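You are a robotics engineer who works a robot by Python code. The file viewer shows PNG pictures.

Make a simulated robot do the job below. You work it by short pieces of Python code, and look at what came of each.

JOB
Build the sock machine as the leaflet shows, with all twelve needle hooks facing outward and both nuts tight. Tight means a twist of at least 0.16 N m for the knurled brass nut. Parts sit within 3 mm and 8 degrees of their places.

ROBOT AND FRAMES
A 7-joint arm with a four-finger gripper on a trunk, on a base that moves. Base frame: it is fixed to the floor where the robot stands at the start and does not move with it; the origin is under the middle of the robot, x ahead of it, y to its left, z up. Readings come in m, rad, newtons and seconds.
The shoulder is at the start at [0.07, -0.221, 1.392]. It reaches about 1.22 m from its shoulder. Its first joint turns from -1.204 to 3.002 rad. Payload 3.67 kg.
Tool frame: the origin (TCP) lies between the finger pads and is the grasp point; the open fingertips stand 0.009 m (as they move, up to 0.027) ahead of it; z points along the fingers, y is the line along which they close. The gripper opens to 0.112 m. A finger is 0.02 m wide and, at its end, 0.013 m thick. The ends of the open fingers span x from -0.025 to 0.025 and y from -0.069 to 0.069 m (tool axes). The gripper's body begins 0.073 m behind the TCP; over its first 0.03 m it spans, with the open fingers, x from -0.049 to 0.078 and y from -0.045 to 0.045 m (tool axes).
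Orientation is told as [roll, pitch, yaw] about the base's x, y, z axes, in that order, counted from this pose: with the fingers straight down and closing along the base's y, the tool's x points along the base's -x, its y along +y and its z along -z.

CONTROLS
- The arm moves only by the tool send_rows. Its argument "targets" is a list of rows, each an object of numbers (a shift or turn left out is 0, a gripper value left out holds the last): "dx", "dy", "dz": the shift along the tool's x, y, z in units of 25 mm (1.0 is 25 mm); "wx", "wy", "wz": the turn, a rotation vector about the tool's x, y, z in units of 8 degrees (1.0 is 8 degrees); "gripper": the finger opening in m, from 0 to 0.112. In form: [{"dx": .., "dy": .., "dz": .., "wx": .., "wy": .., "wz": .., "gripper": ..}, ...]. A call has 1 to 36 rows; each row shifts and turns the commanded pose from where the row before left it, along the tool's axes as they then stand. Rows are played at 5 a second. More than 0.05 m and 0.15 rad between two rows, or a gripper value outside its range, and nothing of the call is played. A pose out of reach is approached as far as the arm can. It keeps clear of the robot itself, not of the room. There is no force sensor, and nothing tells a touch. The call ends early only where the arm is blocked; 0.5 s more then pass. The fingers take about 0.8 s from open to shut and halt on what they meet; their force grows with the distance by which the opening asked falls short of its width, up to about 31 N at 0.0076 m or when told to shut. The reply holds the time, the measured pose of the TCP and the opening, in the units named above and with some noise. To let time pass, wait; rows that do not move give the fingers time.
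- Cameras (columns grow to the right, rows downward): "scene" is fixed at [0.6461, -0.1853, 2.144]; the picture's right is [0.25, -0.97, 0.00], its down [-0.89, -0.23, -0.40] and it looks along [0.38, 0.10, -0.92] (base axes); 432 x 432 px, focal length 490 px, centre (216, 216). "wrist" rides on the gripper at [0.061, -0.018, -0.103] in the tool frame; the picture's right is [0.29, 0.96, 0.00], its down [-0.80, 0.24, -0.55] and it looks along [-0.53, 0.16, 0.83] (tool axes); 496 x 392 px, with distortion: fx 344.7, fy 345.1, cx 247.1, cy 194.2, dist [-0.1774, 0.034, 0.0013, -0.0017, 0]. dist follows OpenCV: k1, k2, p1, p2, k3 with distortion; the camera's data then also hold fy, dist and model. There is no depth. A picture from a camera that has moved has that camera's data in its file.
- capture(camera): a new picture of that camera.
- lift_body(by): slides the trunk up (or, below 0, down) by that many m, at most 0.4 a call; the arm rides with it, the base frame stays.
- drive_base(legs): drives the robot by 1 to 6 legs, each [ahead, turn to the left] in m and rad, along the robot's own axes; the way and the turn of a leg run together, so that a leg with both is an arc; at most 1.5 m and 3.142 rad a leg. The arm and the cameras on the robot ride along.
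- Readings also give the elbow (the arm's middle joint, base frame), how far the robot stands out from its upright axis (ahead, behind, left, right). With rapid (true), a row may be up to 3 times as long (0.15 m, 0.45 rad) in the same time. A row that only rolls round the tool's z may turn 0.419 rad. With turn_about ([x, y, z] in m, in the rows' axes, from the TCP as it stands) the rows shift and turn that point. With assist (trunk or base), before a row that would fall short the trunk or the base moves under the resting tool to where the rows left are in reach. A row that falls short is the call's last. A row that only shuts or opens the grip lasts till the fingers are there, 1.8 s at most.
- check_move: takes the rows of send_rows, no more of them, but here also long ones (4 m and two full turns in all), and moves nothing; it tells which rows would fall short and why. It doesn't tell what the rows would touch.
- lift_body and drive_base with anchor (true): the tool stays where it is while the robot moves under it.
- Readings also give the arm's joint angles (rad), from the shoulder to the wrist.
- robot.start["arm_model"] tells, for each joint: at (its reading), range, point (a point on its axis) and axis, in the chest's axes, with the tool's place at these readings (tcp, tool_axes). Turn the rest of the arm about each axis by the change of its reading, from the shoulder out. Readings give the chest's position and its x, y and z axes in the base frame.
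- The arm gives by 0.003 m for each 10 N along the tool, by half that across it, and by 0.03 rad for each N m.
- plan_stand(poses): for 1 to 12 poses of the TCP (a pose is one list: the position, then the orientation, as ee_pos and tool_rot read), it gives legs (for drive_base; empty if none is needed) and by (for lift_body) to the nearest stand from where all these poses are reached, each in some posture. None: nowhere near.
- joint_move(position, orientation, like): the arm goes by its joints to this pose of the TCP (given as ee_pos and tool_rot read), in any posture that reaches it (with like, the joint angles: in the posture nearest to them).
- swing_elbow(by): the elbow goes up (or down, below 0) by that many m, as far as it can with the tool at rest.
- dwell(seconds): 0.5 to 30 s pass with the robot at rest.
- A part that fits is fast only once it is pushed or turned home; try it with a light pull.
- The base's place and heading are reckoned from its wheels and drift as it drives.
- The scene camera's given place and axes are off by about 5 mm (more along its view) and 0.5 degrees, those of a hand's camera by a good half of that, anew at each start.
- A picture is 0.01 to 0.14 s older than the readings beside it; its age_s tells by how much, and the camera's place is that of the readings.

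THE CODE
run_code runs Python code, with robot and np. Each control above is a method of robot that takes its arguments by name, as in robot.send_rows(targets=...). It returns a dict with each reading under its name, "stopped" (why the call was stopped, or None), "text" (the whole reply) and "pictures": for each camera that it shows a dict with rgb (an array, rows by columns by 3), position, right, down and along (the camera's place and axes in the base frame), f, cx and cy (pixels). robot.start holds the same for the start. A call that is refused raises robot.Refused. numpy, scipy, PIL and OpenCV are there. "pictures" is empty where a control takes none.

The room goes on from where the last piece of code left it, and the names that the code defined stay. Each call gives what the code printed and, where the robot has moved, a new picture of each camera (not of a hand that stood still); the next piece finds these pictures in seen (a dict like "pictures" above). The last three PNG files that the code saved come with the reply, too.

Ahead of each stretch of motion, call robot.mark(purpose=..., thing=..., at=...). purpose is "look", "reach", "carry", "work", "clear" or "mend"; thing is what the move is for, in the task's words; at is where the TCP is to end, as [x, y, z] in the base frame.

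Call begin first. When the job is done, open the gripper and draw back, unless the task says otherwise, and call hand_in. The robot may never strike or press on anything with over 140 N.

Request:
begin()

```text
The code runs in /workdir/runs/start0.
time_s: 0.0
ee_pos: [0.4522, -0.6191, 1.1466]
tool_rot: [0.0, 0.0, 0.0]
finger_gap: 0.1119
joint angles: [2.548, 0.284, -0.78, 2.128, 0.541, -0.457, -1.29]
elbow: [0.3689, -0.393, 1.7881]
trunk travel left (down, up): [-0.84, 0.0]
robot x, y, heading: [0.0016, -0.0002, -0.001]
stands out: [0.509, 0.28, 0.3, 0.697]
chest position: [-0.0008, -0.0009, 1.3914]
chest axes: [[1.0, 0.0, -0.0002], [0.0, 1.0, 0.0005], [0.0002, -0.0005, 1.0]]
at 0 s; pictures: scene, wrist
```

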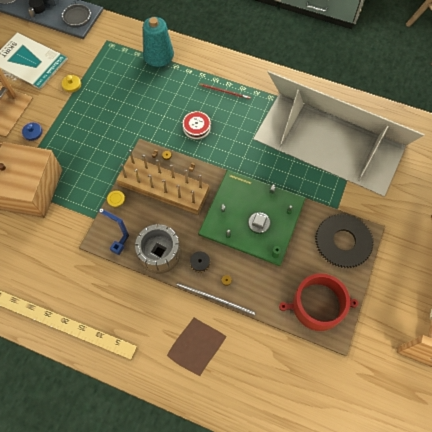

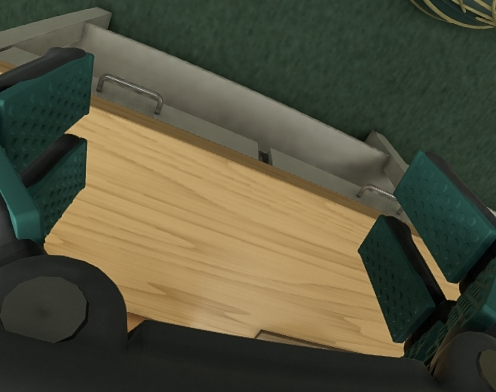

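```python
import numpy as np, cv2, os
from PIL import Image
print(os.getcwd(), os.listdir('.'))
s=robot.start
for k,v in s.items():
    if k!='pictures': print(k, v)
for c,p in s['pictures'].items():
    print(c,{k:(v if k!='rgb' else v.shape) for k,v in p.items()})
im=s['pictures']['scene']['rgb']
Image.fromarray(im).resize((1296,1296),Image.LANCZOS).save('scene0.png')
Image.fromarray(im[120:370,70:400]).resize((1320,1000),Image.BICUBIC).save('scene1.png')
```

```text
/workdir/runs/start0 ['now.json', '.link', '.new', '.mark', '.shown', 'printed.txt', 'pics']
stopped None
text time_s: 0.0
ee_pos: [0.4522, -0.6191, 1.1466]
tool_rot: [0.0, 0.0, 0.0]
finger_gap: 0.1119
joint angles: [2.548, 0.284, -0.78, 2.128, 0.541, -0.457, -1.29]
elbow: [0.3689, -0.393, 1.7881]
trunk travel left (down, up): [-0.84, 0.0]
robot x, y, heading: [0.0016, -0.0002, -0.001]
stands out: [0.509, 0.28, 0.3, 0.697]
chest position: [-0.0008, -0.0009, 1.3914]
chest axes: [[1.0, 0.0, -0.0002], [0.0, 1.0, 0.0005], [0.0002, -0.0005, 1.0]]
time_s 0.0
ee_pos [0.4522, -0.6191, 1.1466]
tool_rot [0.0, 0.0, 0.0]
finger_gap 0.1119
joint angles [2.548, 0.284, -0.78, 2.128, 0.541, -0.457, -1.29]
elbow [0.3689, -0.393, 1.7881]
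trunk travel left (down, up) [-0.84, 0.0]
robot x, y, heading [0.0016, -0.0002, -0.001]
stands out [0.509, 0.28, 0.3, 0.697]
chest position [-0.0008, -0.0009, 1.3914]
chest axes [[1.0, 0.0, -0.0002], [0.0, 1.0, 0.0005], [0.0002, -0.0005, 1.0]]
arm_model {'at': [2.54766, 0.28519, -0.78034, 2.12703, 0.54192, -0.45797, -1.2898], 'range': [[-1.15192, 2.96706], [-0.40143, 2.56563], [-2.56563, 2.56563], [0.03491, 2.51327], [-2.86234, 2.86234], [-2.00713, 2.00713], [-3.00197, 3.00197]], 'point': [[0.0698, -0.1354, 0.0002], [0.0698, -0.2207, 0.0002], [0.1535, -0.2646, 0.1243], [0.3665, -0.3915, 0.3933], [0.4112, -0.4786, 0.2695], [0.4513, -0.6174, -0.0232], [0.4513, -0.6174, -0.0782]], 'axis': [[0.0, -1.0, 0.0005], [0.8288, -0.0003, -0.5596], [0.537, -0.2809, 0.7955], [0.6949, 0.6819, -0.2283], [0.1227, -0.4253, -0.8967], [-0.9608, -0.2773, 0.0], [0.0002, -0.0006, -1.0]], 'slides': [False, False, False, False, False, False, False], 'tcp': [0.4513, -0.6175, -0.2447], 'tool_axes': [[-1.0, 0.0, -0.0002], [0.0, 1.0, -0.0006], [0.0002, -0.0006, -1.0]]}
scene {'position': array([ 0.6461, -0.1853,  2.144 ]), 'right': array([ 0.2467, -0.9691,  0.    ]), 'down': array([-0.8901, -0.2266, -0.3956]), 'along': array([ 0.3834,  0.0976, -0.9184]), 'f': 490.2, 'cx': 216.0, 'cy': 216.0, 'age_s': 0.096, 'rgb': (432, 432, 3)}
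wrist {'position': array([ 0.3918, -0.6371,  1.25  ]), 'right': array([-2.879e-01,  9.576e-01, -5.000e-04]), 'down': array([0.7967, 0.2398, 0.5547]), 'along': array([ 0.5313,  0.1593, -0.832 ]), 'f': 344.7, 'cx': 247.1, 'cy': 194.2, 'fy': 345.1, 'dist': array([-0.1774,  0.034 ,  0.0013, -0.0017,  0.    ]), 'model': 'radial', 'age_s': 0.047, 'rgb': (392, 496, 3)}
at 0 s; pictures: scene0.png, scene1.png
```

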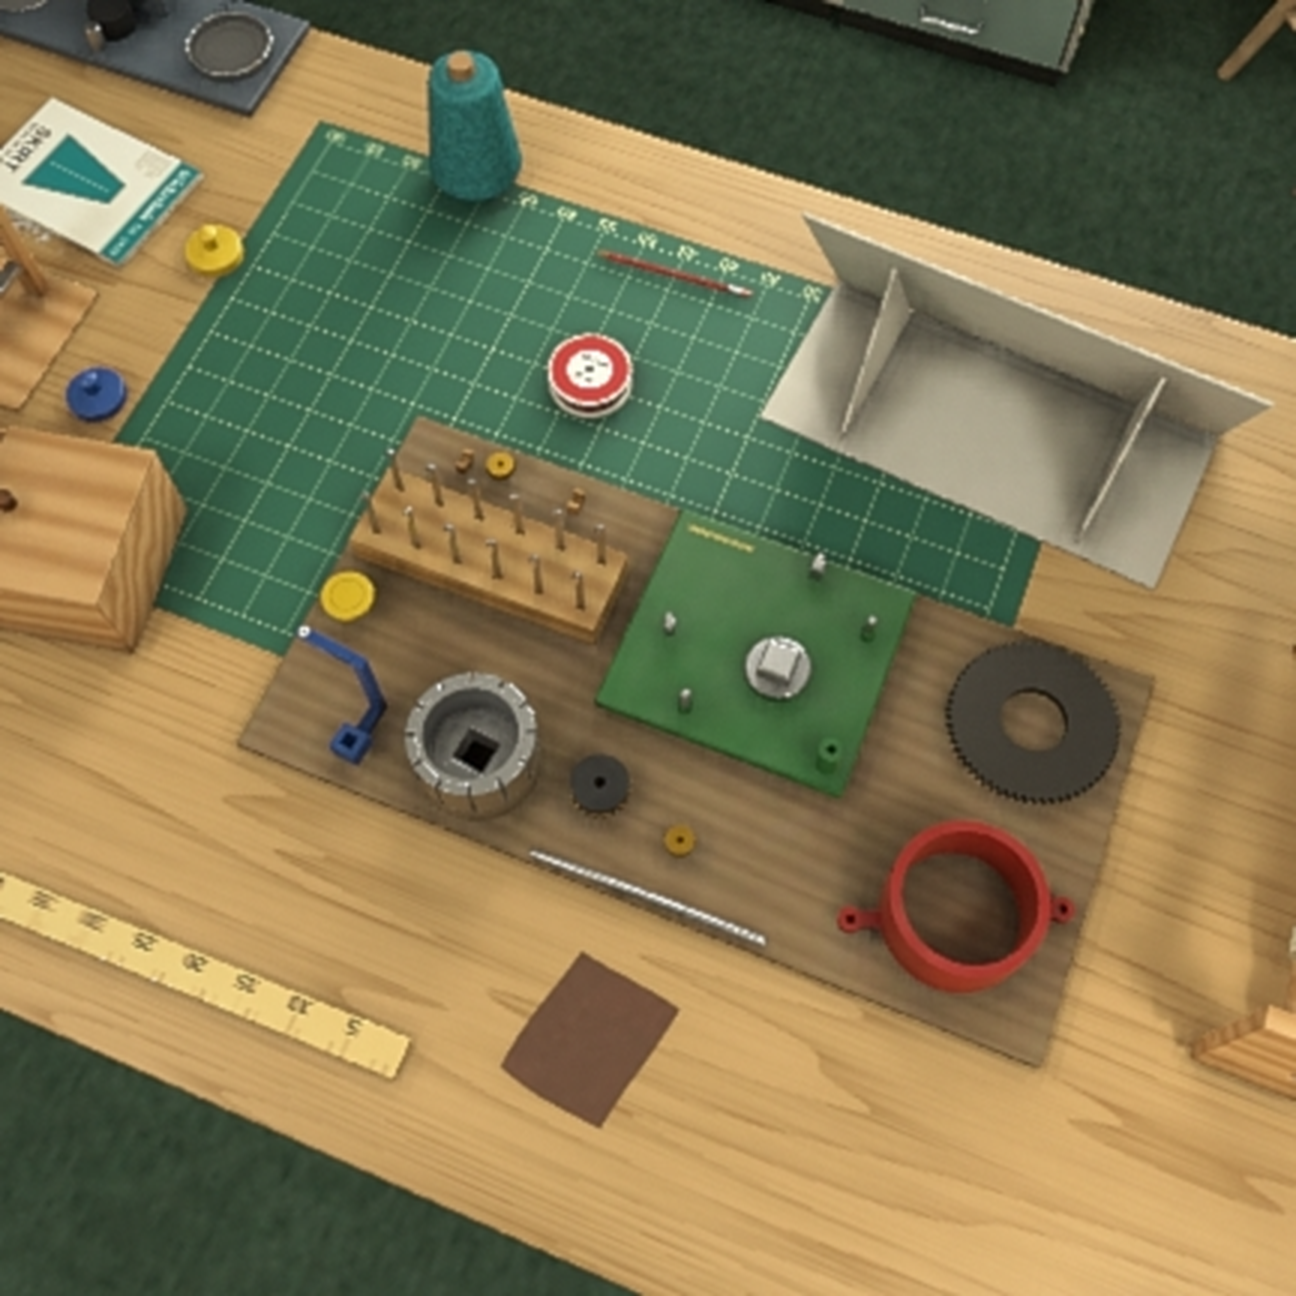

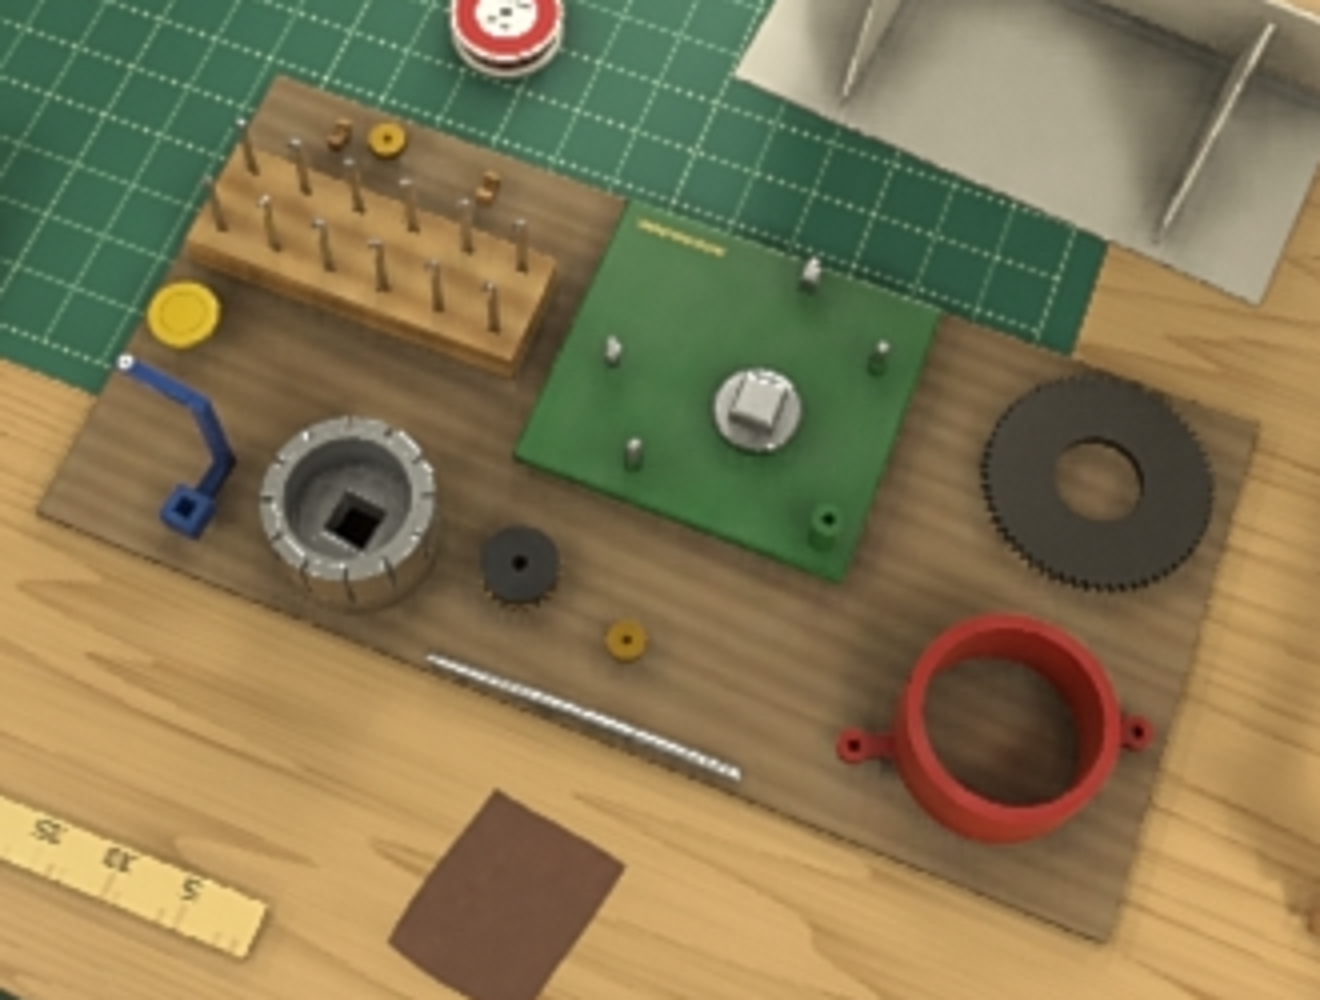

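```python
from scipy.spatial.transform import Rotation as Rot
np.set_printoptions(precision=4,suppress=True,linewidth=160)
def ray(p,u,v):
    if 'dist' in p and p['dist'] is not None:
        K=np.array([[p['f'],0,p['cx']],[0,p.get('fy',p['f']),p['cy']],[0,0,1.]])
        x,y=cv2.undistortPointsIter(np.array([[[u,v]]],float),K,np.array(p['dist'],float),None,None,(3,50,1e-10))[0,0]
    else:
        x=(u-p['cx'])/p['f']; y=(v-p['cy'])/p['f']
    d=np.array(p['along'])+x*np.array(p['right'])+y*np.array(p['down'])
    return np.array(p['position'],float), d/np.linalg.norm(d)
def onz(p,u,v,z):
    o,d=ray(p,u,v); return o+d*(z-o[2])/d[2]
def proj(p,X):
    X=np.atleast_2d(np.array(X,float))-np.array(p['position'])
    x=X@np.array(p['right']);y=X@np.array(p['down']);z=X@np.array(p['along'])
    x=x/z;y=y/z
    if 'dist' in p and p['dist'] is not None:
        k1,k2,p1,p2,k3=p['dist']; r2=x*x+y*y; g=1+k1*r2+k2*r2*r2+k3*r2**3
        x,y=x*g+2*p1*x*y+p2*(r2+2*x*x), y*g+p1*(r2+2*y*y)+2*p2*x*y
    return np.stack([p['cx']+p['f']*x,p['cy']+p.get('fy',p['f'])*y],-1)
def tri(obs):
    A=np.zeros((3,3));b=np.zeros(3);rs=[]
    for p,u,v in obs:
        o,d=ray(p,u,v);M=np.eye(3)-np.outer(d,d);A+=M;b+=M@o;rs.append((o,M))
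    X=np.linalg.solve(A,b)
    return X,[float(np.linalg.norm(M@(X-o))) for o,M in rs]
def avgcap(cam,n=8):
    ims=[]
    for i in range(n):
        r=robot.capture(camera=cam);p=r['pictures'][cam];ims.append(p['rgb'].astype(float))
    p=dict(p);p['rgb']=np.clip(np.mean(ims,0),0,255).astype(np.uint8)
    return p
def crop(p,u0,v0,u1,v1,sc,name,grid=0):
    im=p['rgb'] if isinstance(p,dict) else p
    M=np.array([[sc,0,-(u0)*sc],[0,sc,-(v0)*sc]],float)
    o=cv2.warpAffine(im,M,(int((u1-u0)*sc),int((v1-v0)*sc)),flags=cv2.INTER_CUBIC)
    if grid:
        for u in range(int(np.ceil(u0/grid)*grid),int(u1),grid):
            cv2.line(o,(int((u-u0)*sc),0),(int((u-u0)*sc),12),(255,255,0),1);cv2.putText(o,str(u),(int((u-u0)*sc)+2,22),0,0.4,(255,255,0),1)
        for v in range(int(np.ceil(v0/grid)*grid),int(v1),grid):
            cv2.line(o,(0,int((v-v0)*sc)),(12,int((v-v0)*sc)),(255,255,0),1);cv2.putText(o,str(v),(14,int((v-v0)*sc)+4),0,0.4,(255,255,0),1)
    if name: Image.fromarray(o).save(name)
    return o
S0=avgcap('scene',10); W0=avgcap('wrist',4)
print(robot.capture(camera='scene')['time_s'])
crop(W0,200,280,400,392,6,'a.png',20)
X,e=tri([(S0,346.5,354.5),(W0,260,331)]);print(X,e)
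crop(S0,70,120,240,290,7,'b.png',10)
crop(S0,190,150,400,360,6,'c.png',10)
```

```text
Traceback (most recent call last):
  File "code2", line 46, in <module>
    print(robot.capture(camera='scene')['time_s'])
          ~~~~~~~~~~~~~~~~~~~~~~~~~~~~~^^^^^^^^^^
KeyError: 'time_s'
at 0 s; pictures: none, as the robot has not moved
```

```python
r=robot.capture(camera='scene');print(r.keys(), r['text'])
crop(W0,200,280,400,392,6,'a.png',20)
X,e=tri([(S0,346.5,354.5),(W0,260,331)]);print(X,e)
crop(S0,70,120,240,290,7,'b.png',10)
crop(S0,190,150,400,360,6,'c.png',10)
```

```text
dict_keys(['stopped', 'text', 'taken', 'pictures']) taken
[ 0.888 -0.461  0.892] [0.0033221998512679716, 0.003322199851268118]
at 0 s; pictures: a.png, b.png, c.png
```

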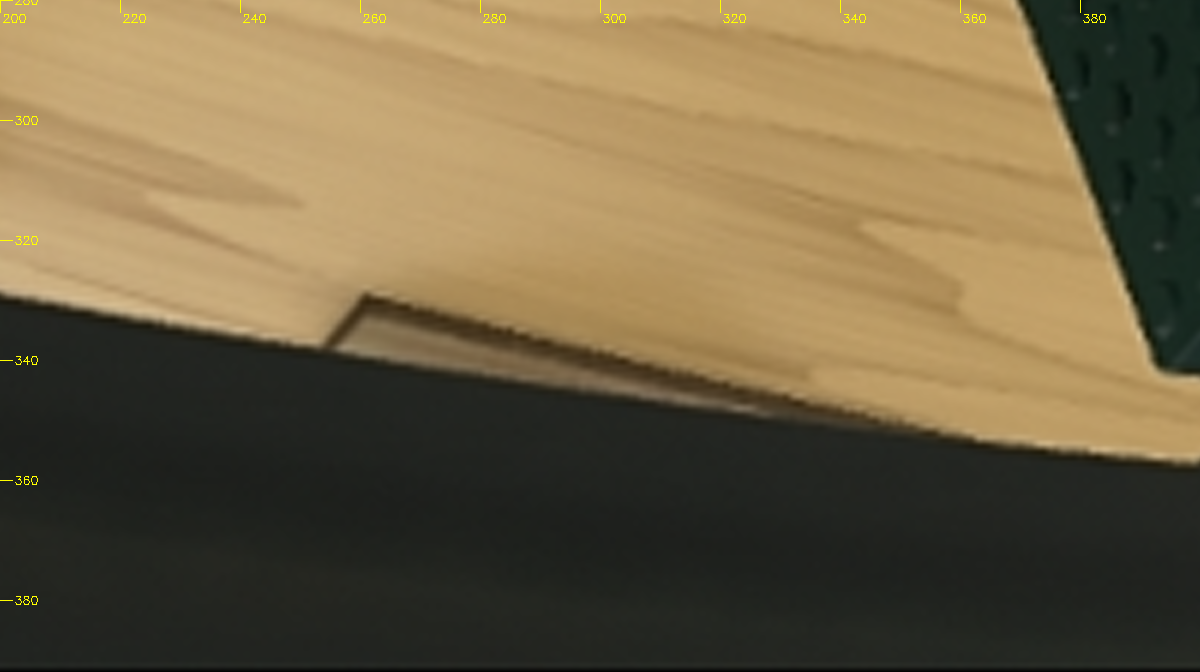

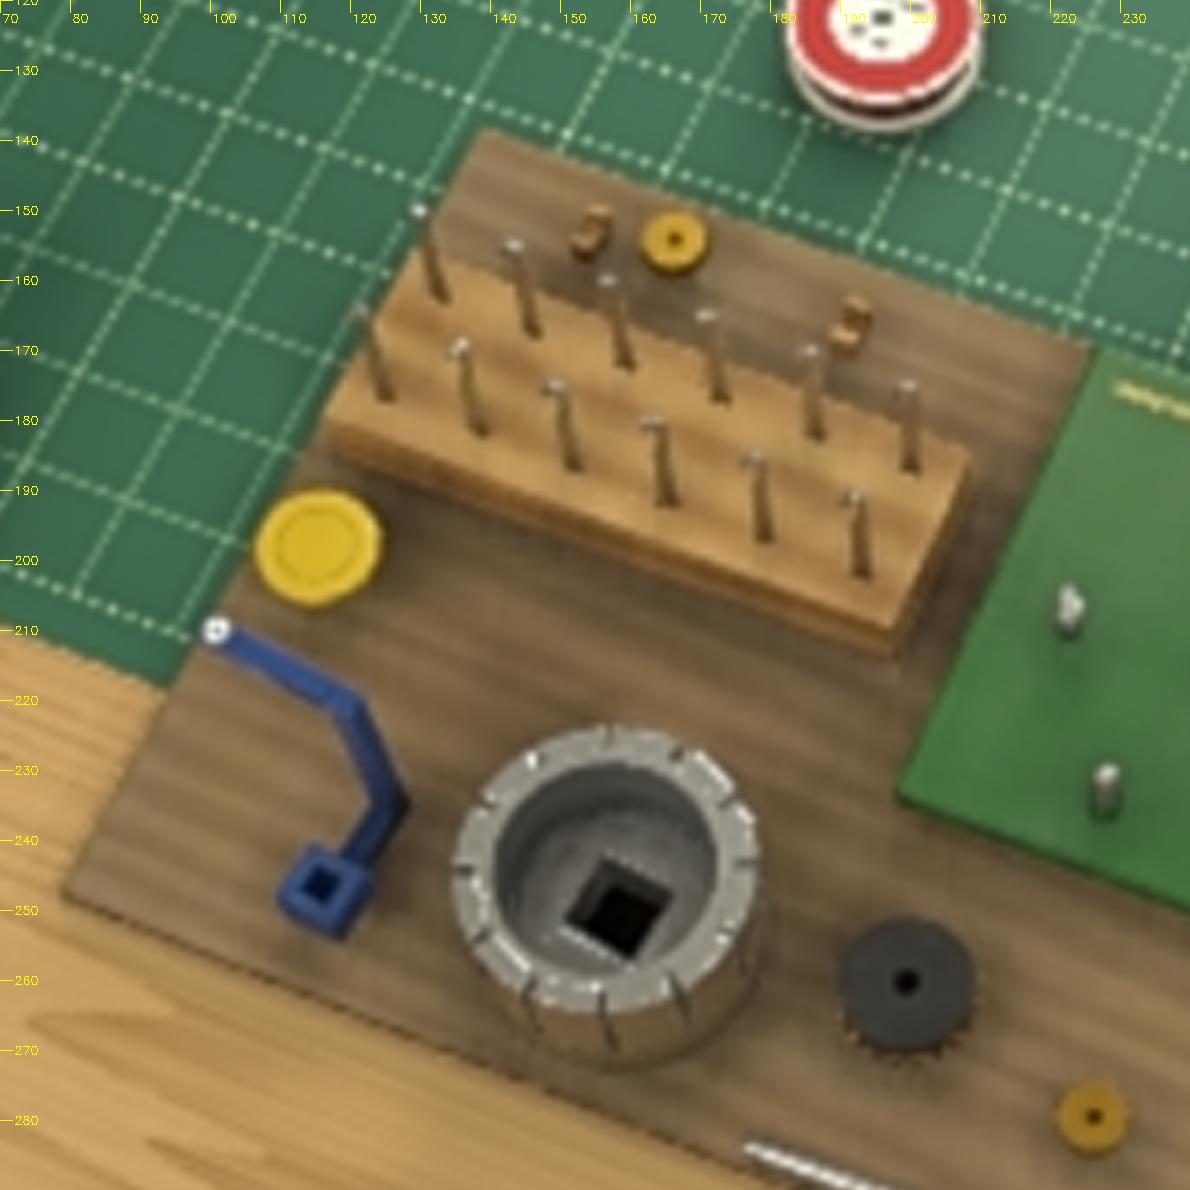

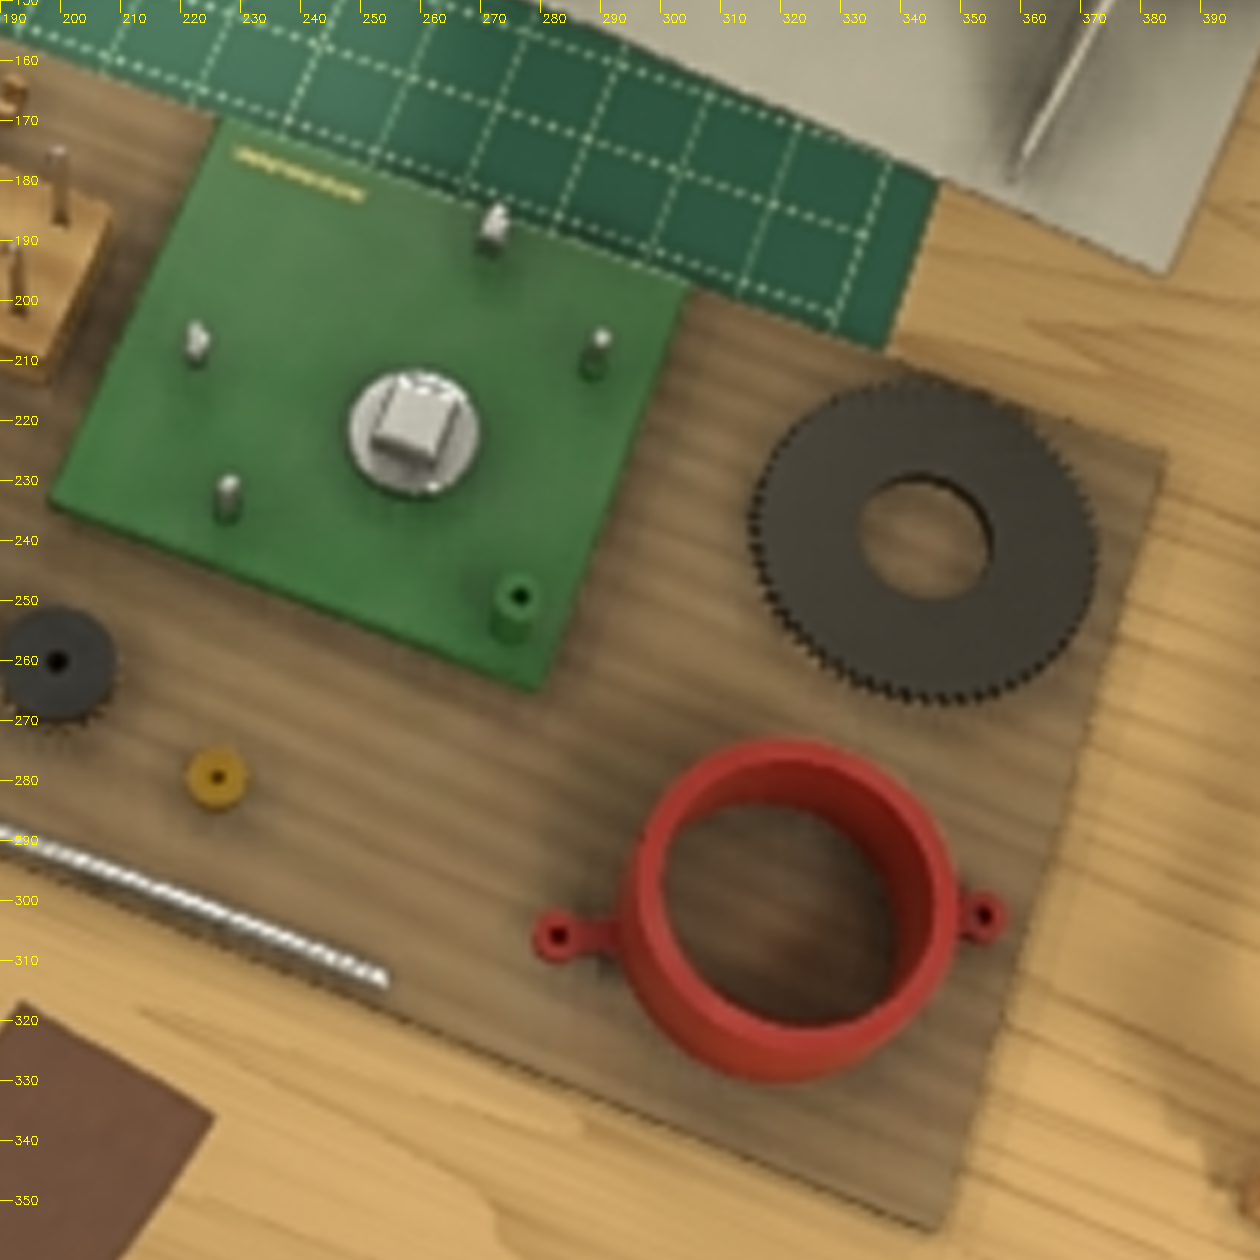

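```python
z=0.89
pts={'board NL':(79,247),'board NR':(346.5,354.5),'board FR':(384,226),'board FL':(139,138.5),
'hub':(259,222),'gear':(344,240),'shell':(321,305),'cyl':(159,252),'pinion':(199.5,263),'nut1':(226,280),'nut2':(166,155),'yellow':(115,199),'blue':(117,249),'rodA':(177,284),'rodB':(254,313),
'standNL':(254,138),'standNR':(384.5,195.5),'standFL':(280,95),'standFR':(407,146),
'edgeN1':(0,340),'edgeN2':(213,431),'edgeF1':(104,10),'edgeF2':(431,113),'cone':(158,53),'tape':(196,128),'box':(44,216),'wood':(398,350),'matFL':(107,41),'matFR':(346,180)}
for k,(u,v) in pts.items(): print(k,onz(S0,u,v,z))
# stand top
for zz in (1.0,1.05,1.1,1.15): print(zz,onz(S0,268.5,72,zz),onz(S0,423,135,zz))
# rectified plan
def plan(p,z,x0,x1,y0,y1,res):
    xs=np.arange(x1,x0,-res);ys=np.arange(y1,y0,-res)
    Y,X=np.meshgrid(ys,xs);P=np.stack([X.ravel(),Y.ravel(),np.full(X.size,z)],-1)
    uv=proj(p,P).reshape(*X.shape,2).astype(np.float32)
    return cv2.remap(p['rgb'],uv[...,0],uv[...,1],cv2.INTER_CUBIC)
o=plan(S0,0.89,0.5,2.2,-0.9,1.0,0.0015)
for x in np.arange(0.6,2.2,0.2):
    r_=int((2.2-x)/0.0015);cv2.line(o,(0,r_),(o.shape[1],r_),(255,255,255),1);cv2.putText(o,'%.1f'%x,(2,r_-2),0,0.5,(255,255,0),1)
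for y in np.arange(-0.8,1.0,0.2):
    c_=int((1.0-y)/0.0015);cv2.line(o,(c_,0),(c_,o.shape[0]),(255,255,255),1);cv2.putText(o,'%.1f'%y,(c_+2,12),0,0.5,(255,255,0),1)
Image.fromarray(o).save('a.png')
```

```text
board NL [0.9893 0.2854 0.89  ]
board NR [ 0.8866 -0.4585  0.89  ]
board FR [ 1.2549 -0.509   0.89  ]
board FL [1.3573 0.2332 0.89  ]
hub [ 1.1815 -0.172   0.89  ]
gear [ 1.1867 -0.408   0.89  ]
shell [ 0.9939 -0.3767  0.89  ]
cyl [1.0291 0.071  0.89  ]
pinion [ 1.026 -0.043  0.89 ]
nut1 [ 0.998  -0.1229  0.89  ]
nut2 [1.3228 0.1388 0.89  ]
yellow [1.1499 0.2376 0.89  ]
blue [1.0092 0.1837 0.89  ]
rodA [ 0.9557 -0.0007  0.89  ]
rodB [ 0.9309 -0.2134  0.89  ]
standNL [ 1.4438 -0.0995  0.89  ]
standNR [ 1.3489 -0.4996  0.89  ]
standFL [ 1.6168 -0.144   0.89  ]
standFR [ 1.5287 -0.5456  0.89  ]
edgeN1 [0.7071 0.3901 0.89  ]
edgeN2 [ 0.6363 -0.1805  0.89  ]
edgeF1 [1.815  0.5053 0.89  ]
edgeF2 [ 1.6649 -0.6054  0.89  ]
cone [1.6823 0.2731 0.89  ]
tape [1.435  0.0778 0.89  ]
box [1.0514 0.4123 0.89  ]
wood [ 0.9291 -0.5813  0.89  ]
matFL [1.6889 0.4504 0.89  ]
matFR [ 1.3711 -0.3866  0.89  ]
1.0 [ 1.6034 -0.0992  1.    ] [ 1.4972 -0.553   1.    ]
1.05 [ 1.5616 -0.103   1.05  ] [ 1.46   -0.5369  1.05  ]
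1.1 [ 1.5197 -0.1067  1.1   ] [ 1.4228 -0.5209  1.1   ]
1.15 [ 1.4779 -0.1105  1.15  ] [ 1.3856 -0.5048  1.15  ]
at 0 s; pictures: a.png
```

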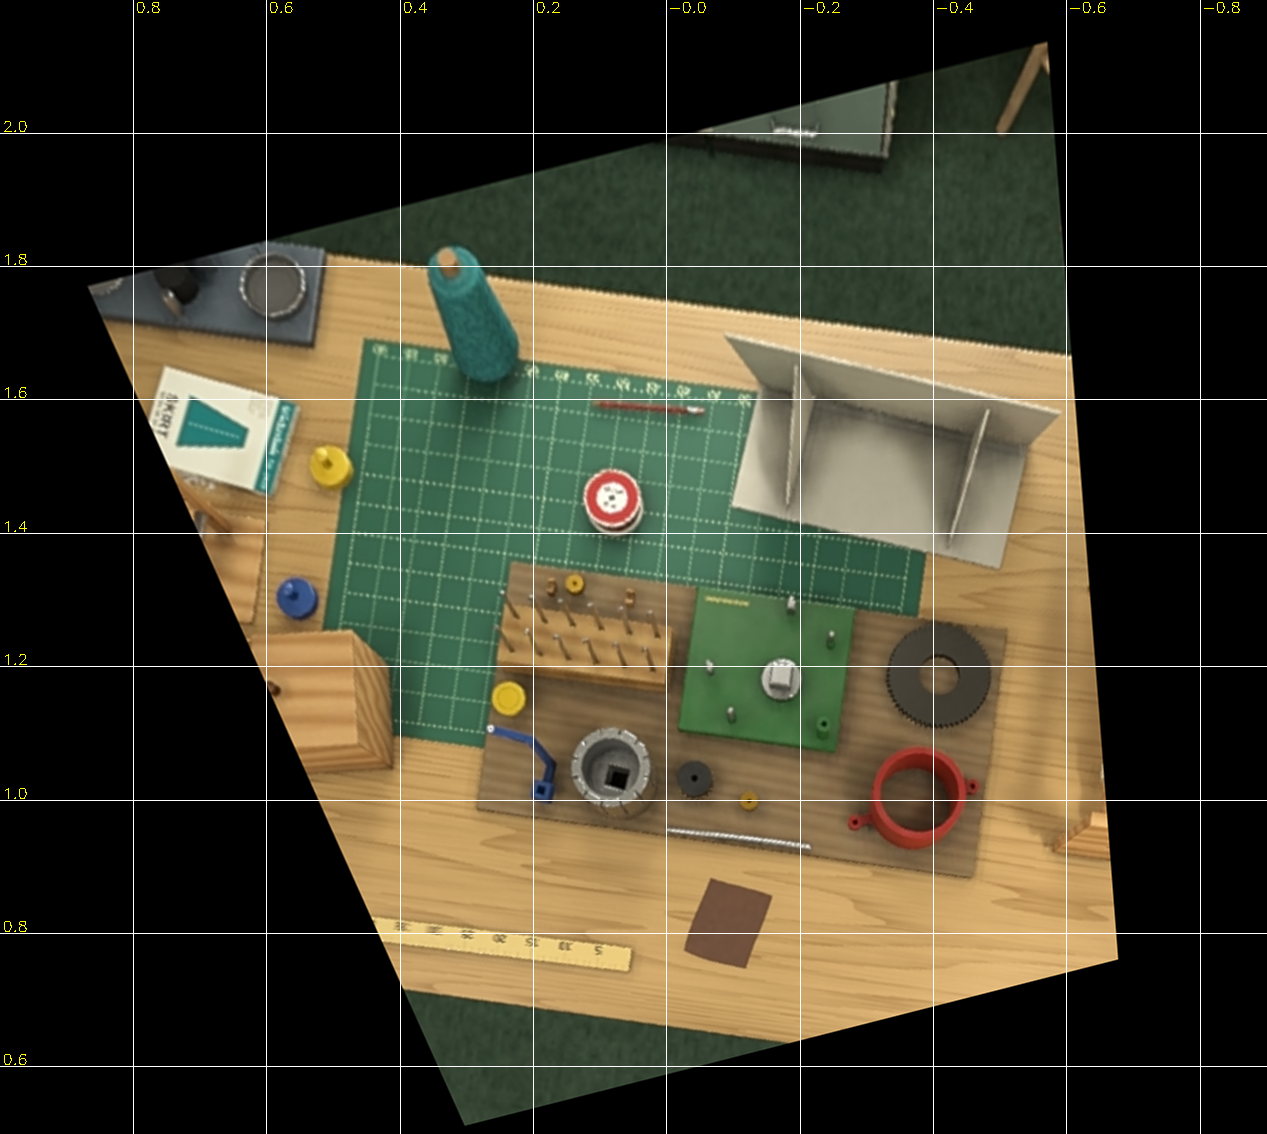

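```python
R0=np.diag([-1.,1,-1])
def rpy2R(rpy): return Rot.from_euler('xyz',rpy).as_matrix()@R0
def R2rpy(R): return Rot.from_matrix(R@R0).as_euler('xyz')
Rw=rpy2R([0,0,0]);pw=np.array(s['ee_pos'])
CAM_T=Rw.T@(W0['position']-pw); CAM_R=Rw.T@np.stack([W0['right'],W0['down'],W0['along']],1)
print(CAM_T,CAM_R)
for nm,(u,v,zz) in {'footL':(108,15,0),'footR':(375,135,0),'edgeA':(92,105,.885),'edgeB':(385,218,.885),'basket':(470,10,0.1)}.items(): print(nm,onz(W0,u,v,zz))
for cam in [(1.55,-0.33,1.40),(1.62,-0.35,1.36),(1.7,-0.37,1.34),(1.85,-0.41,1.25)]:
    cam=np.array(cam);tg=np.array([1.51,-0.33,1.01])
    al=(tg-cam);al/=np.linalg.norm(al)
    hn=np.array([0.977,-0.214,0])
    rt=np.cross(hn,[0,0,1.]); dn=np.cross(al,rt);dn/=np.linalg.norm(dn);rt=np.cross(dn,al)
    Rc=np.stack([rt,dn,al],1);R=Rc@CAM_R.T;p=cam-R@CAM_T
    print(cam,'tcp',p,'z',R[:,2],'x',R[:,0],'wrist',p-0.2215*R[:,2])
    r=robot.plan_stand(poses=[list(p)+list(R2rpy(R))]);print(r['text'])
r=robot.plan_stand(poses=[[1.32,0.14,0.92,0,0,0],[1.19,-0.41,0.92,0,0,0],[1.0,-0.38,0.92,0,0,0],[1.15,0.24,0.92,0,0,0],[1.25,0.24,1.05,0,0,0],[1.18,-0.17,1.2,0,0,0]]);print(r)
crop(W0,0,0,496,392,2.5,'a.png',50)
```

```text
[ 0.0604 -0.018  -0.1034] [[ 0.2879 -0.7967 -0.5313]
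 [ 0.9576  0.2398  0.1593]
 [ 0.0005 -0.5547  0.832 ]]
footL [ 0.6168 -1.0697  0.    ]
footR [0.767  0.0133 0.    ]
edgeA [ 0.5591 -0.7702  0.885 ]
edgeB [ 0.6076 -0.3737  0.885 ]
basket [0.212  0.0792 0.1   ]
[ 1.55 -0.33  1.4 ] tcp [ 1.5425 -0.3309  1.2792] z [ 0.4542 -0.1186 -0.8829] x [ 0.7676 -0.4509  0.4554] wrist [ 1.4419 -0.3047  1.4747]
legs: [[0.45, 0.0], [0.0, 0.524]]
by: 0.0
[ 1.62 -0.35  1.36] tcp [ 1.5884 -0.3443  1.2433] z [ 0.267  -0.0683 -0.9612] x [ 0.8398 -0.4727  0.2668] wrist [ 1.5292 -0.3292  1.4562]
legs: [[0.45, 0.0], [0.0, 0.524]]
by: 0.0
[ 1.7  -0.37  1.34] tcp [ 1.6441 -0.3582  1.2332] z [ 0.054  -0.0159 -0.9984] x [ 0.8734 -0.4838  0.0549] wrist [ 1.6322 -0.3547  1.4544]
legs: None
by: None
[ 1.85 -0.41  1.25] tcp [ 1.7557 -0.3877  1.1774] z [-0.3607  0.0894 -0.9283] x [ 0.8025 -0.4774 -0.3578] wrist [ 1.8356 -0.4075  1.3831]
legs: None
by: None
{'stopped': None, 'text': 'legs: [[0.0, 0.321], [0.4743, 0.0], [0.0, -0.059]]\nby: 0.0', 'legs': [[0.0, 0.321], [0.4743, 0.0], [0.0, -0.059]], 'by': 0.0, 'pictures': {}}
at 0 s; pictures: scene, wrist, a.png
```

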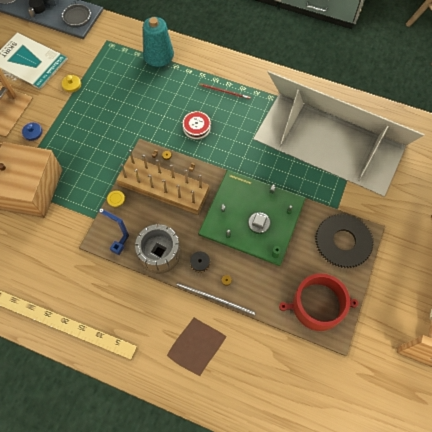

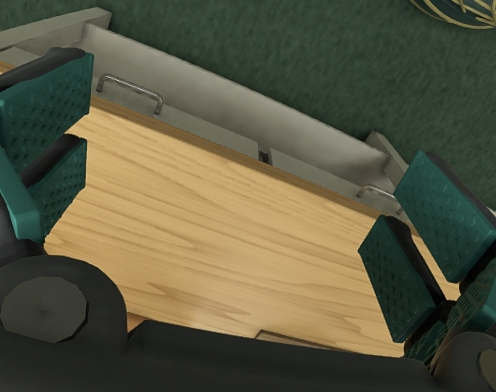

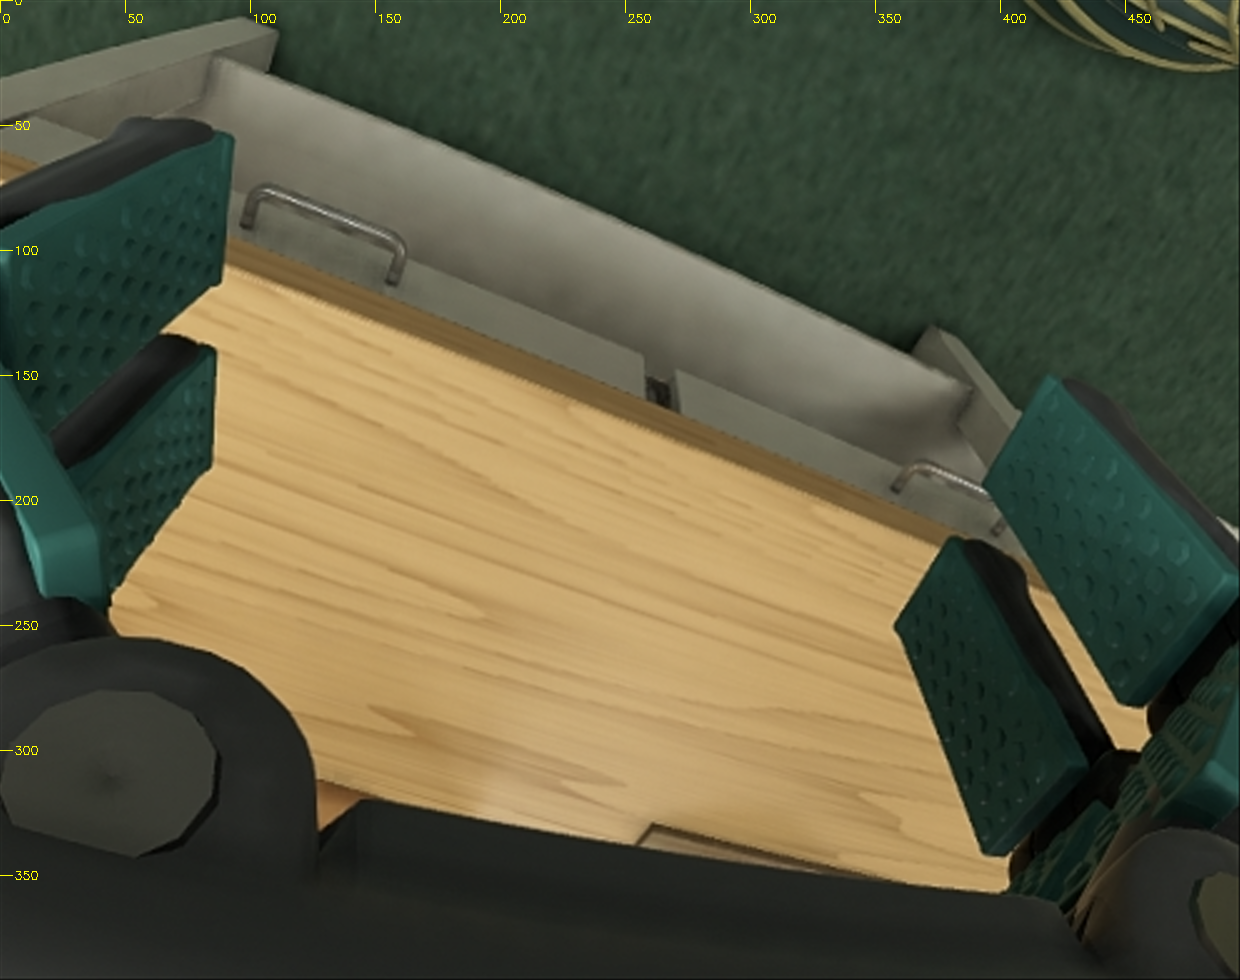

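```python
def campose(cam,tg,hn=(0.977,-0.214,0)):
    cam=np.array(cam,float);al=np.array(tg)-cam;al/=np.linalg.norm(al)
    rt=np.cross(hn,[0,0,1.]); dn=np.cross(al,rt);dn/=np.linalg.norm(dn);rt=np.cross(dn,al)
    Rc=np.stack([rt,dn,al],1);R=Rc@CAM_R.T;p=cam-R@CAM_T
    return p,R
def endof(legs):
    x=y=h=0
    for a,t in legs:
        x+=a*np.cos(h+t/2);y+=a*np.sin(h+t/2);h+=t
    return np.array([x,y,h])
work=[[1.32,0.14,0.92,0,0,0],[1.19,-0.41,0.92,0,0,0],[1.0,-0.38,0.92,0,0,0],[1.15,0.24,0.92,0,0,0],[1.25,0.24,1.05,0,0,0],[1.18,-0.17,1.2,0,0,0]]
for cam in [(1.62,-0.35,1.36),(1.64,-0.35,1.34),(1.66,-0.36,1.34),(1.68,-0.36,1.34)]:
    p,R=campose(cam,(1.51,-0.33,1.01))
    for ex in ([],work):
        r=robot.plan_stand(poses=[list(p)+list(R2rpy(R))]+ex);print(cam,len(ex),r['legs'],r['by'],endof(r['legs']) if r['legs'] else None)
for P in [[1.5,-0.2,1.15],[1.6,-0.2,1.15],[1.65,-0.2,1.15],[1.7,-0.2,1.15],[1.6,0.3,1.15],[1.6,-0.7,1.15],[-1.6,-0.2,1.15],[-2.0,-0.2,1.15],[0,-2.0,1.15],[0,2.0,1.15]]:
    r=robot.plan_stand(poses=[P+[0,0,0]]);print(P,r['legs'],r['by'],endof(r['legs']) if r['legs'] else None)
```

```text
(1.62, -0.35, 1.36) 0 [[0.45, 0.0], [0.0, 0.524]] 0.0 [0.45  0.    0.524]
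(1.62, -0.35, 1.36) 6 [[0.45, 0.0], [0.0, 0.524]] 0.0 [0.45  0.    0.524]
(1.64, -0.35, 1.34) 0 [[0.45, 0.0], [0.0, 0.524]] 0.0 [0.45  0.    0.524]
(1.64, -0.35, 1.34) 6 [[0.45, 0.0], [0.0, 0.524]] 0.0 [0.45  0.    0.524]
(1.66, -0.36, 1.34) 0 [[0.45, 0.0], [0.0, 1.047]] 0.0 [0.45  0.    1.047]
(1.66, -0.36, 1.34) 6 [[0.45, 0.0], [0.0, 1.047]] 0.0 [0.45  0.    1.047]
(1.68, -0.36, 1.34) 0 None None None
(1.68, -0.36, 1.34) 6 None None None
[1.5, -0.2, 1.15] [[0.45, 0.0], [0.0, 1.047]] 0.0 [0.45  0.    1.047]
[1.6, -0.2, 1.15] [[0.45, 0.0], [0.0, 1.047]] 0.0 [0.45  0.    1.047]
[1.65, -0.2, 1.15] None None None
[1.7, -0.2, 1.15] None None None
[1.6, 0.3, 1.15] [[0.0, 0.785], [0.7425, 0.0], [0.0, 0.262]] 0.0 [0.5252 0.5248 1.047 ]
[1.6, -0.7, 1.15] None None None
[-1.6, -0.2, 1.15] [[0.0, 0.091], [-0.8284, 0.0], [0.0, -0.353]] 0.0 [-0.825  -0.0753 -0.262 ]
[-2.0, -0.2, 1.15] [[0.0, 0.412], [-1.3098, 0.0], [0.0, -1.459]] 0.0 [-1.2002 -0.5245 -1.047 ]
[0, -2.0, 1.15] [[0.0, 1.494], [-0.9779, 0.0], [0.0, -1.494]] 0.0 [-0.075 -0.975  0.   ]
[0, 2.0, 1.15] [[0.0, -1.374], [-1.1473, 0.0], [0.0, 2.944]] 0.0 [-0.2243  1.1252  1.57  ]
at 0 s; pictures: scene, wrist
```

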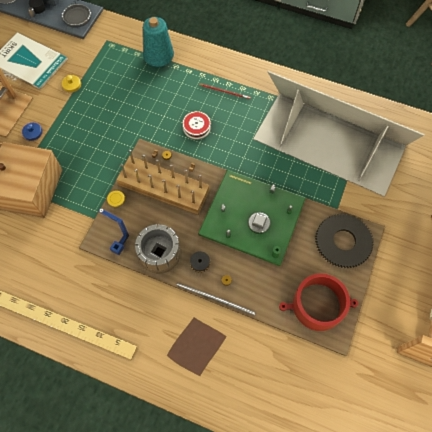

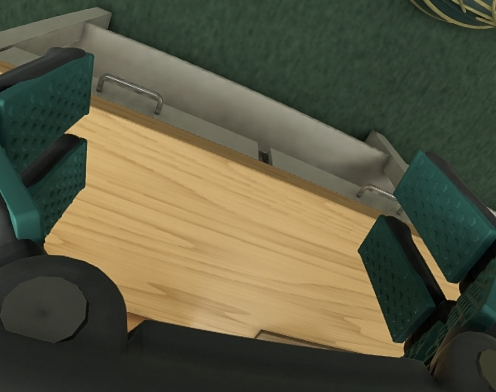

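```python
AM=s['arm_model'];Q0=np.array(AM['at']);QR=np.array(AM['range']);AP=np.array(AM['point']);AA=np.array(AM['axis']);AA/=np.linalg.norm(AA,axis=1)[:,None]
def fk(q,full=False):
    R=np.eye(3);t=np.zeros(3);pts=[];axs=[]
    for i in range(7):
        pts.append(R@AP[i]+t);axs.append(R@AA[i])
        Ri=Rot.from_rotvec(AA[i]*(q[i]-Q0[i])).as_matrix()
        t=R@(AP[i]-Ri@AP[i])+t;R=R@Ri
    p=R@np.array(AM['tcp'])+t;Rt=R@np.array(AM['tool_axes']).T
    return (p,Rt,np.array(pts),np.array(axs)) if full else (p,Rt)
def Rz(a): return Rot.from_rotvec([0,0,a]).as_matrix()
def ik(p,R,q,base,hz=1.3914,it=200):
    Rb=Rz(base[2]);tb=np.array([base[0],base[1],hz]);p=Rb.T@(p-tb);R=Rb.T@R;q=np.array(q,float)
    for k in range(it):
        pp,RR,P,A=fk(q,True);e=np.r_[p-pp,0.3*Rot.from_matrix(R@RR.T).as_rotvec()]
        if np.linalg.norm(e)<1e-5:break
        J=np.vstack([np.cross(A,pp-P).T,0.3*A.T]);dq=J.T@np.linalg.solve(J@J.T+1e-4*np.eye(6),e)
        dq*=min(1,0.2/np.abs(dq).max());q=np.clip(q+dq,QR[:,0],QR[:,1])
    return q,np.linalg.norm(e),Rb@fk(q,True)[2][3]+tb
print(fk(Q0))
base=(0.42,0,0.52)
for yaw in (-3,-2,-1,0,1,2,3):
    print(yaw,ik(np.array([1.18,-0.17,1.0]),rpy2R([0,0,yaw]),Q0,base))
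p,R=campose((1.62,-0.35,1.36),(1.51,-0.33,1.01));print(R2rpy(R))
for q7 in (-2.5,0,2.5):
    q=Q0.copy();q[6]=q7;print(ik(p,R,q,base))
for nm,(u,v,zz) in {'f1':(364.8,140,0),'f2':(372.8,130,0),'f3':(378,132,0),'sh1':(90,23,.2),'sh2':(388,155,.2),'h1':(106,74,.8),'h2':(160,95,.8),'dr':(257,142,.75)}.items(): print(nm,onz(W0,u,v,zz))
crop(S0,350,200,432,400,6,'a.png',10)
```

```text
(array([ 0.4513, -0.6175, -0.2447]), array([[-1.    ,  0.    ,  0.0002],
       [ 0.    ,  1.    , -0.0006],
       [-0.0002, -0.0006, -1.    ]]))
-3 (array([ 2.3468,  0.5614, -0.2652,  1.9718, -0.6242, -0.2995, -2.753 ]), np.float64(2.2360566300092006e-07), array([ 1.0226, -0.2374,  1.6714]))
-2 (array([ 2.0034, -0.0663, -0.7322,  1.972 ,  1.3684, -0.6959,  0.9031]), np.float64(2.3277039329081778e-06), array([1.0051, 0.0924, 1.5851]))
-1 (array([ 2.0914,  0.0429, -0.6267,  1.9719,  1.2225, -0.5508, -0.0266]), np.float64(1.1152310577151728e-06), array([1.0151, 0.0362, 1.6239]))
0 (array([ 2.1923,  0.2018, -0.4989,  1.9718,  0.9058, -0.3733, -0.8065]), np.float64(9.80221564975846e-06), array([ 1.0236, -0.0484,  1.6602]))
1 (array([ 2.2564,  0.3286, -0.4106,  1.9718,  0.4646, -0.2757, -1.436 ]), np.float64(4.902605458840705e-07), array([ 1.0262, -0.1163,  1.6744]))
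2 (array([ 2.2978,  0.4251, -0.3485,  1.9718, -0.0088, -0.2499, -2.0142]), np.float64(7.290022651156771e-06), array([ 1.026 , -0.1674,  1.6775]))
3 (array([ 2.3353,  0.5266, -0.2861,  1.9718, -0.4906, -0.2789, -2.5854]), np.float64(2.0878033796741144e-07), array([ 1.0238, -0.2199,  1.6741]))
[-0.0715  0.2701  2.6289]
(array([ 2.0702,  0.5564, -0.5231,  0.7532,  0.2397, -0.9771, -2.9115]), np.float64(8.523789732353874e-07), array([ 1.0765, -0.2126,  1.5708]))
(array([ 1.6771,  0.3386, -1.5307,  0.7537,  1.5371, -1.3282,  3.002 ]), np.float64(0.018360981430352166), array([ 1.106 , -0.1003,  1.441 ]))
(array([ 1.6799,  0.3387, -1.5245,  0.7537,  1.5301, -1.3253,  3.002 ]), np.float64(0.018395242474921757), array([ 1.106 , -0.1004,  1.4422]))
f1 [ 0.8004 -0.0175  0.    ]
f2 [ 0.7503 -0.0056  0.    ]
f3 [0.7512 0.0192 0.    ]
sh1 [ 0.6156 -1.0518  0.2   ]
sh2 [ 0.7606 -0.0091  0.2   ]
h1 [ 0.5491 -0.7858  0.8   ]
h2 [ 0.5593 -0.7093  0.8   ]
dr [ 0.6111 -0.555   0.75  ]
at 0 s; pictures: a.png
```

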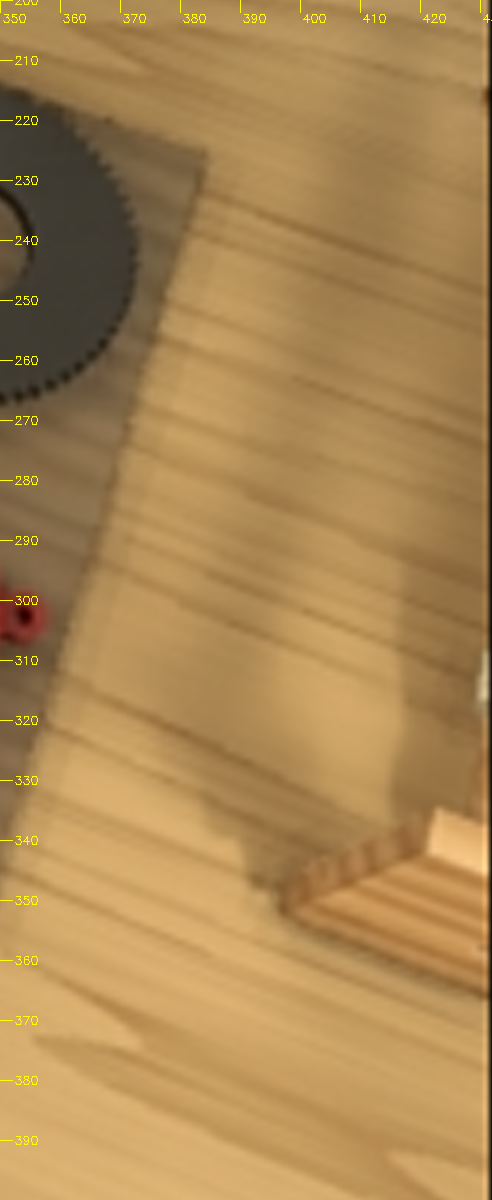

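```python
from scipy.ndimage import gaussian_filter1d
ST={'p':np.array(s['ee_pos']),'R':rpy2R(s['tool_rot']),'g':0.112,'last':s}
LOG=[]
def meas(r=None):
    r=r or ST['last'];return np.array(r['ee_pos']),rpy2R(r['tool_rot'])
def sync(r):
    ST['last']=r;ST['p'],ST['R']=meas(r)
def rot_between(Ra,Rb,yawhint=None):
    return Rot.from_matrix(Rb@Ra.T).as_rotvec()
def dense(wps,p0,R0_,g0,v,w):
    # wps: dicts p, R (or None), g (or None), v (m per row)
    P=[p0];Rs=[R0_];G=[g0];T=[0.]
    for wp in wps:
        pa,Ra,ga=P[-1],Rs[-1],G[-1]
        pb=np.array(wp.get('p',pa),float);Rb=wp.get('R',Ra);gb=wp.get('g',ga)
        rv=wp['rv'] if 'rv' in wp else rot_between(Ra,Rb)
        rv=np.array(rv,float)
        t=max(np.linalg.norm(pb-pa)/wp.get('v',v),np.linalg.norm(rv)/wp.get('w',w),abs(gb-ga)/0.028,wp.get('n',0),1e-3)
        m=max(2,int(t*10));t0=T[-1]
        for i in range(1,m+1):
            a=i/m;P.append(pa+(pb-pa)*a);Rs.append(Rot.from_rotvec(rv*a).as_matrix()@Ra);G.append(ga+(gb-ga)*a);T.append(t0+t*a)
    return np.array(P),Rs,np.array(G),np.array(T)
def make_rows(wps,v=0.042,w=0.14,smooth=0.6,start=None):
    p0,R0_,g0=start or (ST['p'],ST['R'],ST['g'])
    P,Rs,G,T=dense(wps,p0,R0_,g0,v,w)
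    q=Rot.from_matrix(np.array(Rs)).as_quat()
    for i in range(1,len(q)):
        if q[i]@q[i-1]<0:q[i]=-q[i]
    X=np.c_[P,q,G];pad=2*smooth
    n=max(1,int(np.ceil(T[-1]+2*pad-1e-6)));tt=np.linspace(-pad,T[-1]+pad,n*10+1)
    Y=np.stack([np.interp(tt,T,X[:,k]) for k in range(8)],1)
    if smooth>0: Y=gaussian_filter1d(Y,smooth/(tt[1]-tt[0]),axis=0,mode='nearest',truncate=2.0)
    Y=Y[10::10];Y[-1]=X[-1]
    rows=[];poses=[];p,R=p0,R0_
    for y in Y:
        pn=y[:3];Rn=Rot.from_quat(y[3:7]).as_matrix()
        d=R.T@(pn-p)/0.025;rv=Rot.from_matrix(R.T@Rn).as_rotvec()/np.radians(8)
        rows.append(dict(dx=float(d[0]),dy=float(d[1]),dz=float(d[2]),wx=float(rv[0]),wy=float(rv[1]),wz=float(rv[2]),gripper=float(np.clip(y[7],0,0.112))))
        p,R=pn,Rn;poses.append((p,R,float(np.clip(y[7],0,0.112))))
    return rows,poses
def report(r,tag=''):
    p,R=meas(r)
    print(tag,'t=%.1f'%r['time_s'],'pos',p,'rpy°',np.degrees(r['tool_rot']).round(2),'gap',r['finger_gap'],'err mm',((p-ST['p'])*1e3).round(1),'rot°',np.degrees(rot_between(ST['R'],R)).round(2),'q',np.round(r['joint angles'],2),'STOP' if r['stopped'] else '',r['stopped'] or '')
def play(rows,poses,tag='',quiet=False,**kw):
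    for i in range(0,len(rows),36):
        r=robot.send_rows(targets=rows[i:i+36],**kw);ST['last']=r
        ST['p'],ST['R'],ST['g']=poses[min(i+36,len(rows))-1]
        LOG.append((tag,ST['p'].copy(),ST['R'].copy(),r))
        if r['stopped']:
            print(r['text']);break
    if not quiet: report(r,tag)
    return r
def go(wps,tag='',quiet=False,**kw):
    rows,poses=make_rows(wps,**kw);return play(rows,poses,tag,quiet)
def chk(wps,**kw):
    rows,poses=make_rows(wps,**kw)
    if len(rows)>36:
        k=int(np.ceil(len(rows)/36));idx=list(range(k-1,len(rows),k))
        if idx[-1]!=len(rows)-1: idx.append(len(rows)-1)
        p,R=ST['p'],ST['R'];rr=[]
        for i in idx:
            pn,Rn,g=poses[i];d=R.T@(pn-p)/0.025;rv=Rot.from_matrix(R.T@Rn).as_rotvec()/np.radians(8)
            rr.append(dict(dx=d[0],dy=d[1],dz=d[2],wx=rv[0],wy=rv[1],wz=rv[2]));p,R=pn,Rn
        rows=rr[:36]
    r=robot.check_move(targets=rows);print(len(poses),'rows:',r['text']);return r
def Y(deg): return rpy2R([0,0,np.radians(deg)])
wps=[dict(p=[0.55,-0.42,1.27],R=Y(100))]
chk(wps)
robot.mark(purpose='look',thing='leaflet',at=[0.55,-0.42,1.27])
r=go(wps);print(r['text']);print(r['pictures'].keys())
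```

```text
15 rows: every row is in reach
 t=3.5 pos [ 0.549  -0.4196  1.2688] rpy° [ -0.23  -0.11 100.32] gap 0.1119 err mm [-1.   0.4 -1.2] rot° [ 0.15 -0.21  0.32] q [ 2.82  0.17 -0.35  2.18 -0.08 -0.6  -2.07]  
time_s: 3.5
ee_pos: [0.549, -0.4196, 1.2688]
tool_rot: [-0.004, -0.002, 1.751]
finger_gap: 0.1119
joint angles: [2.822, 0.171, -0.347, 2.182, -0.075, -0.602, -2.07]
elbow: [0.2642, -0.323, 1.8643]
joints allow a turn about the tool's z of: [2.094, -1.92]
trunk travel left (down, up): [-0.84, 0.0]
robot x, y, heading: [0.0016, -0.0002, -0.001]
stands out: [0.631, 0.28, 0.3, 0.502]
chest position: [-0.0007, -0.0008, 1.3914]
chest axes: [[1.0, 0.0, -0.0002], [0.0, 1.0, 0.0004], [0.0002, -0.0004, 1.0]]
dict_keys([])
at 4 s; pictures: scene, wrist
```

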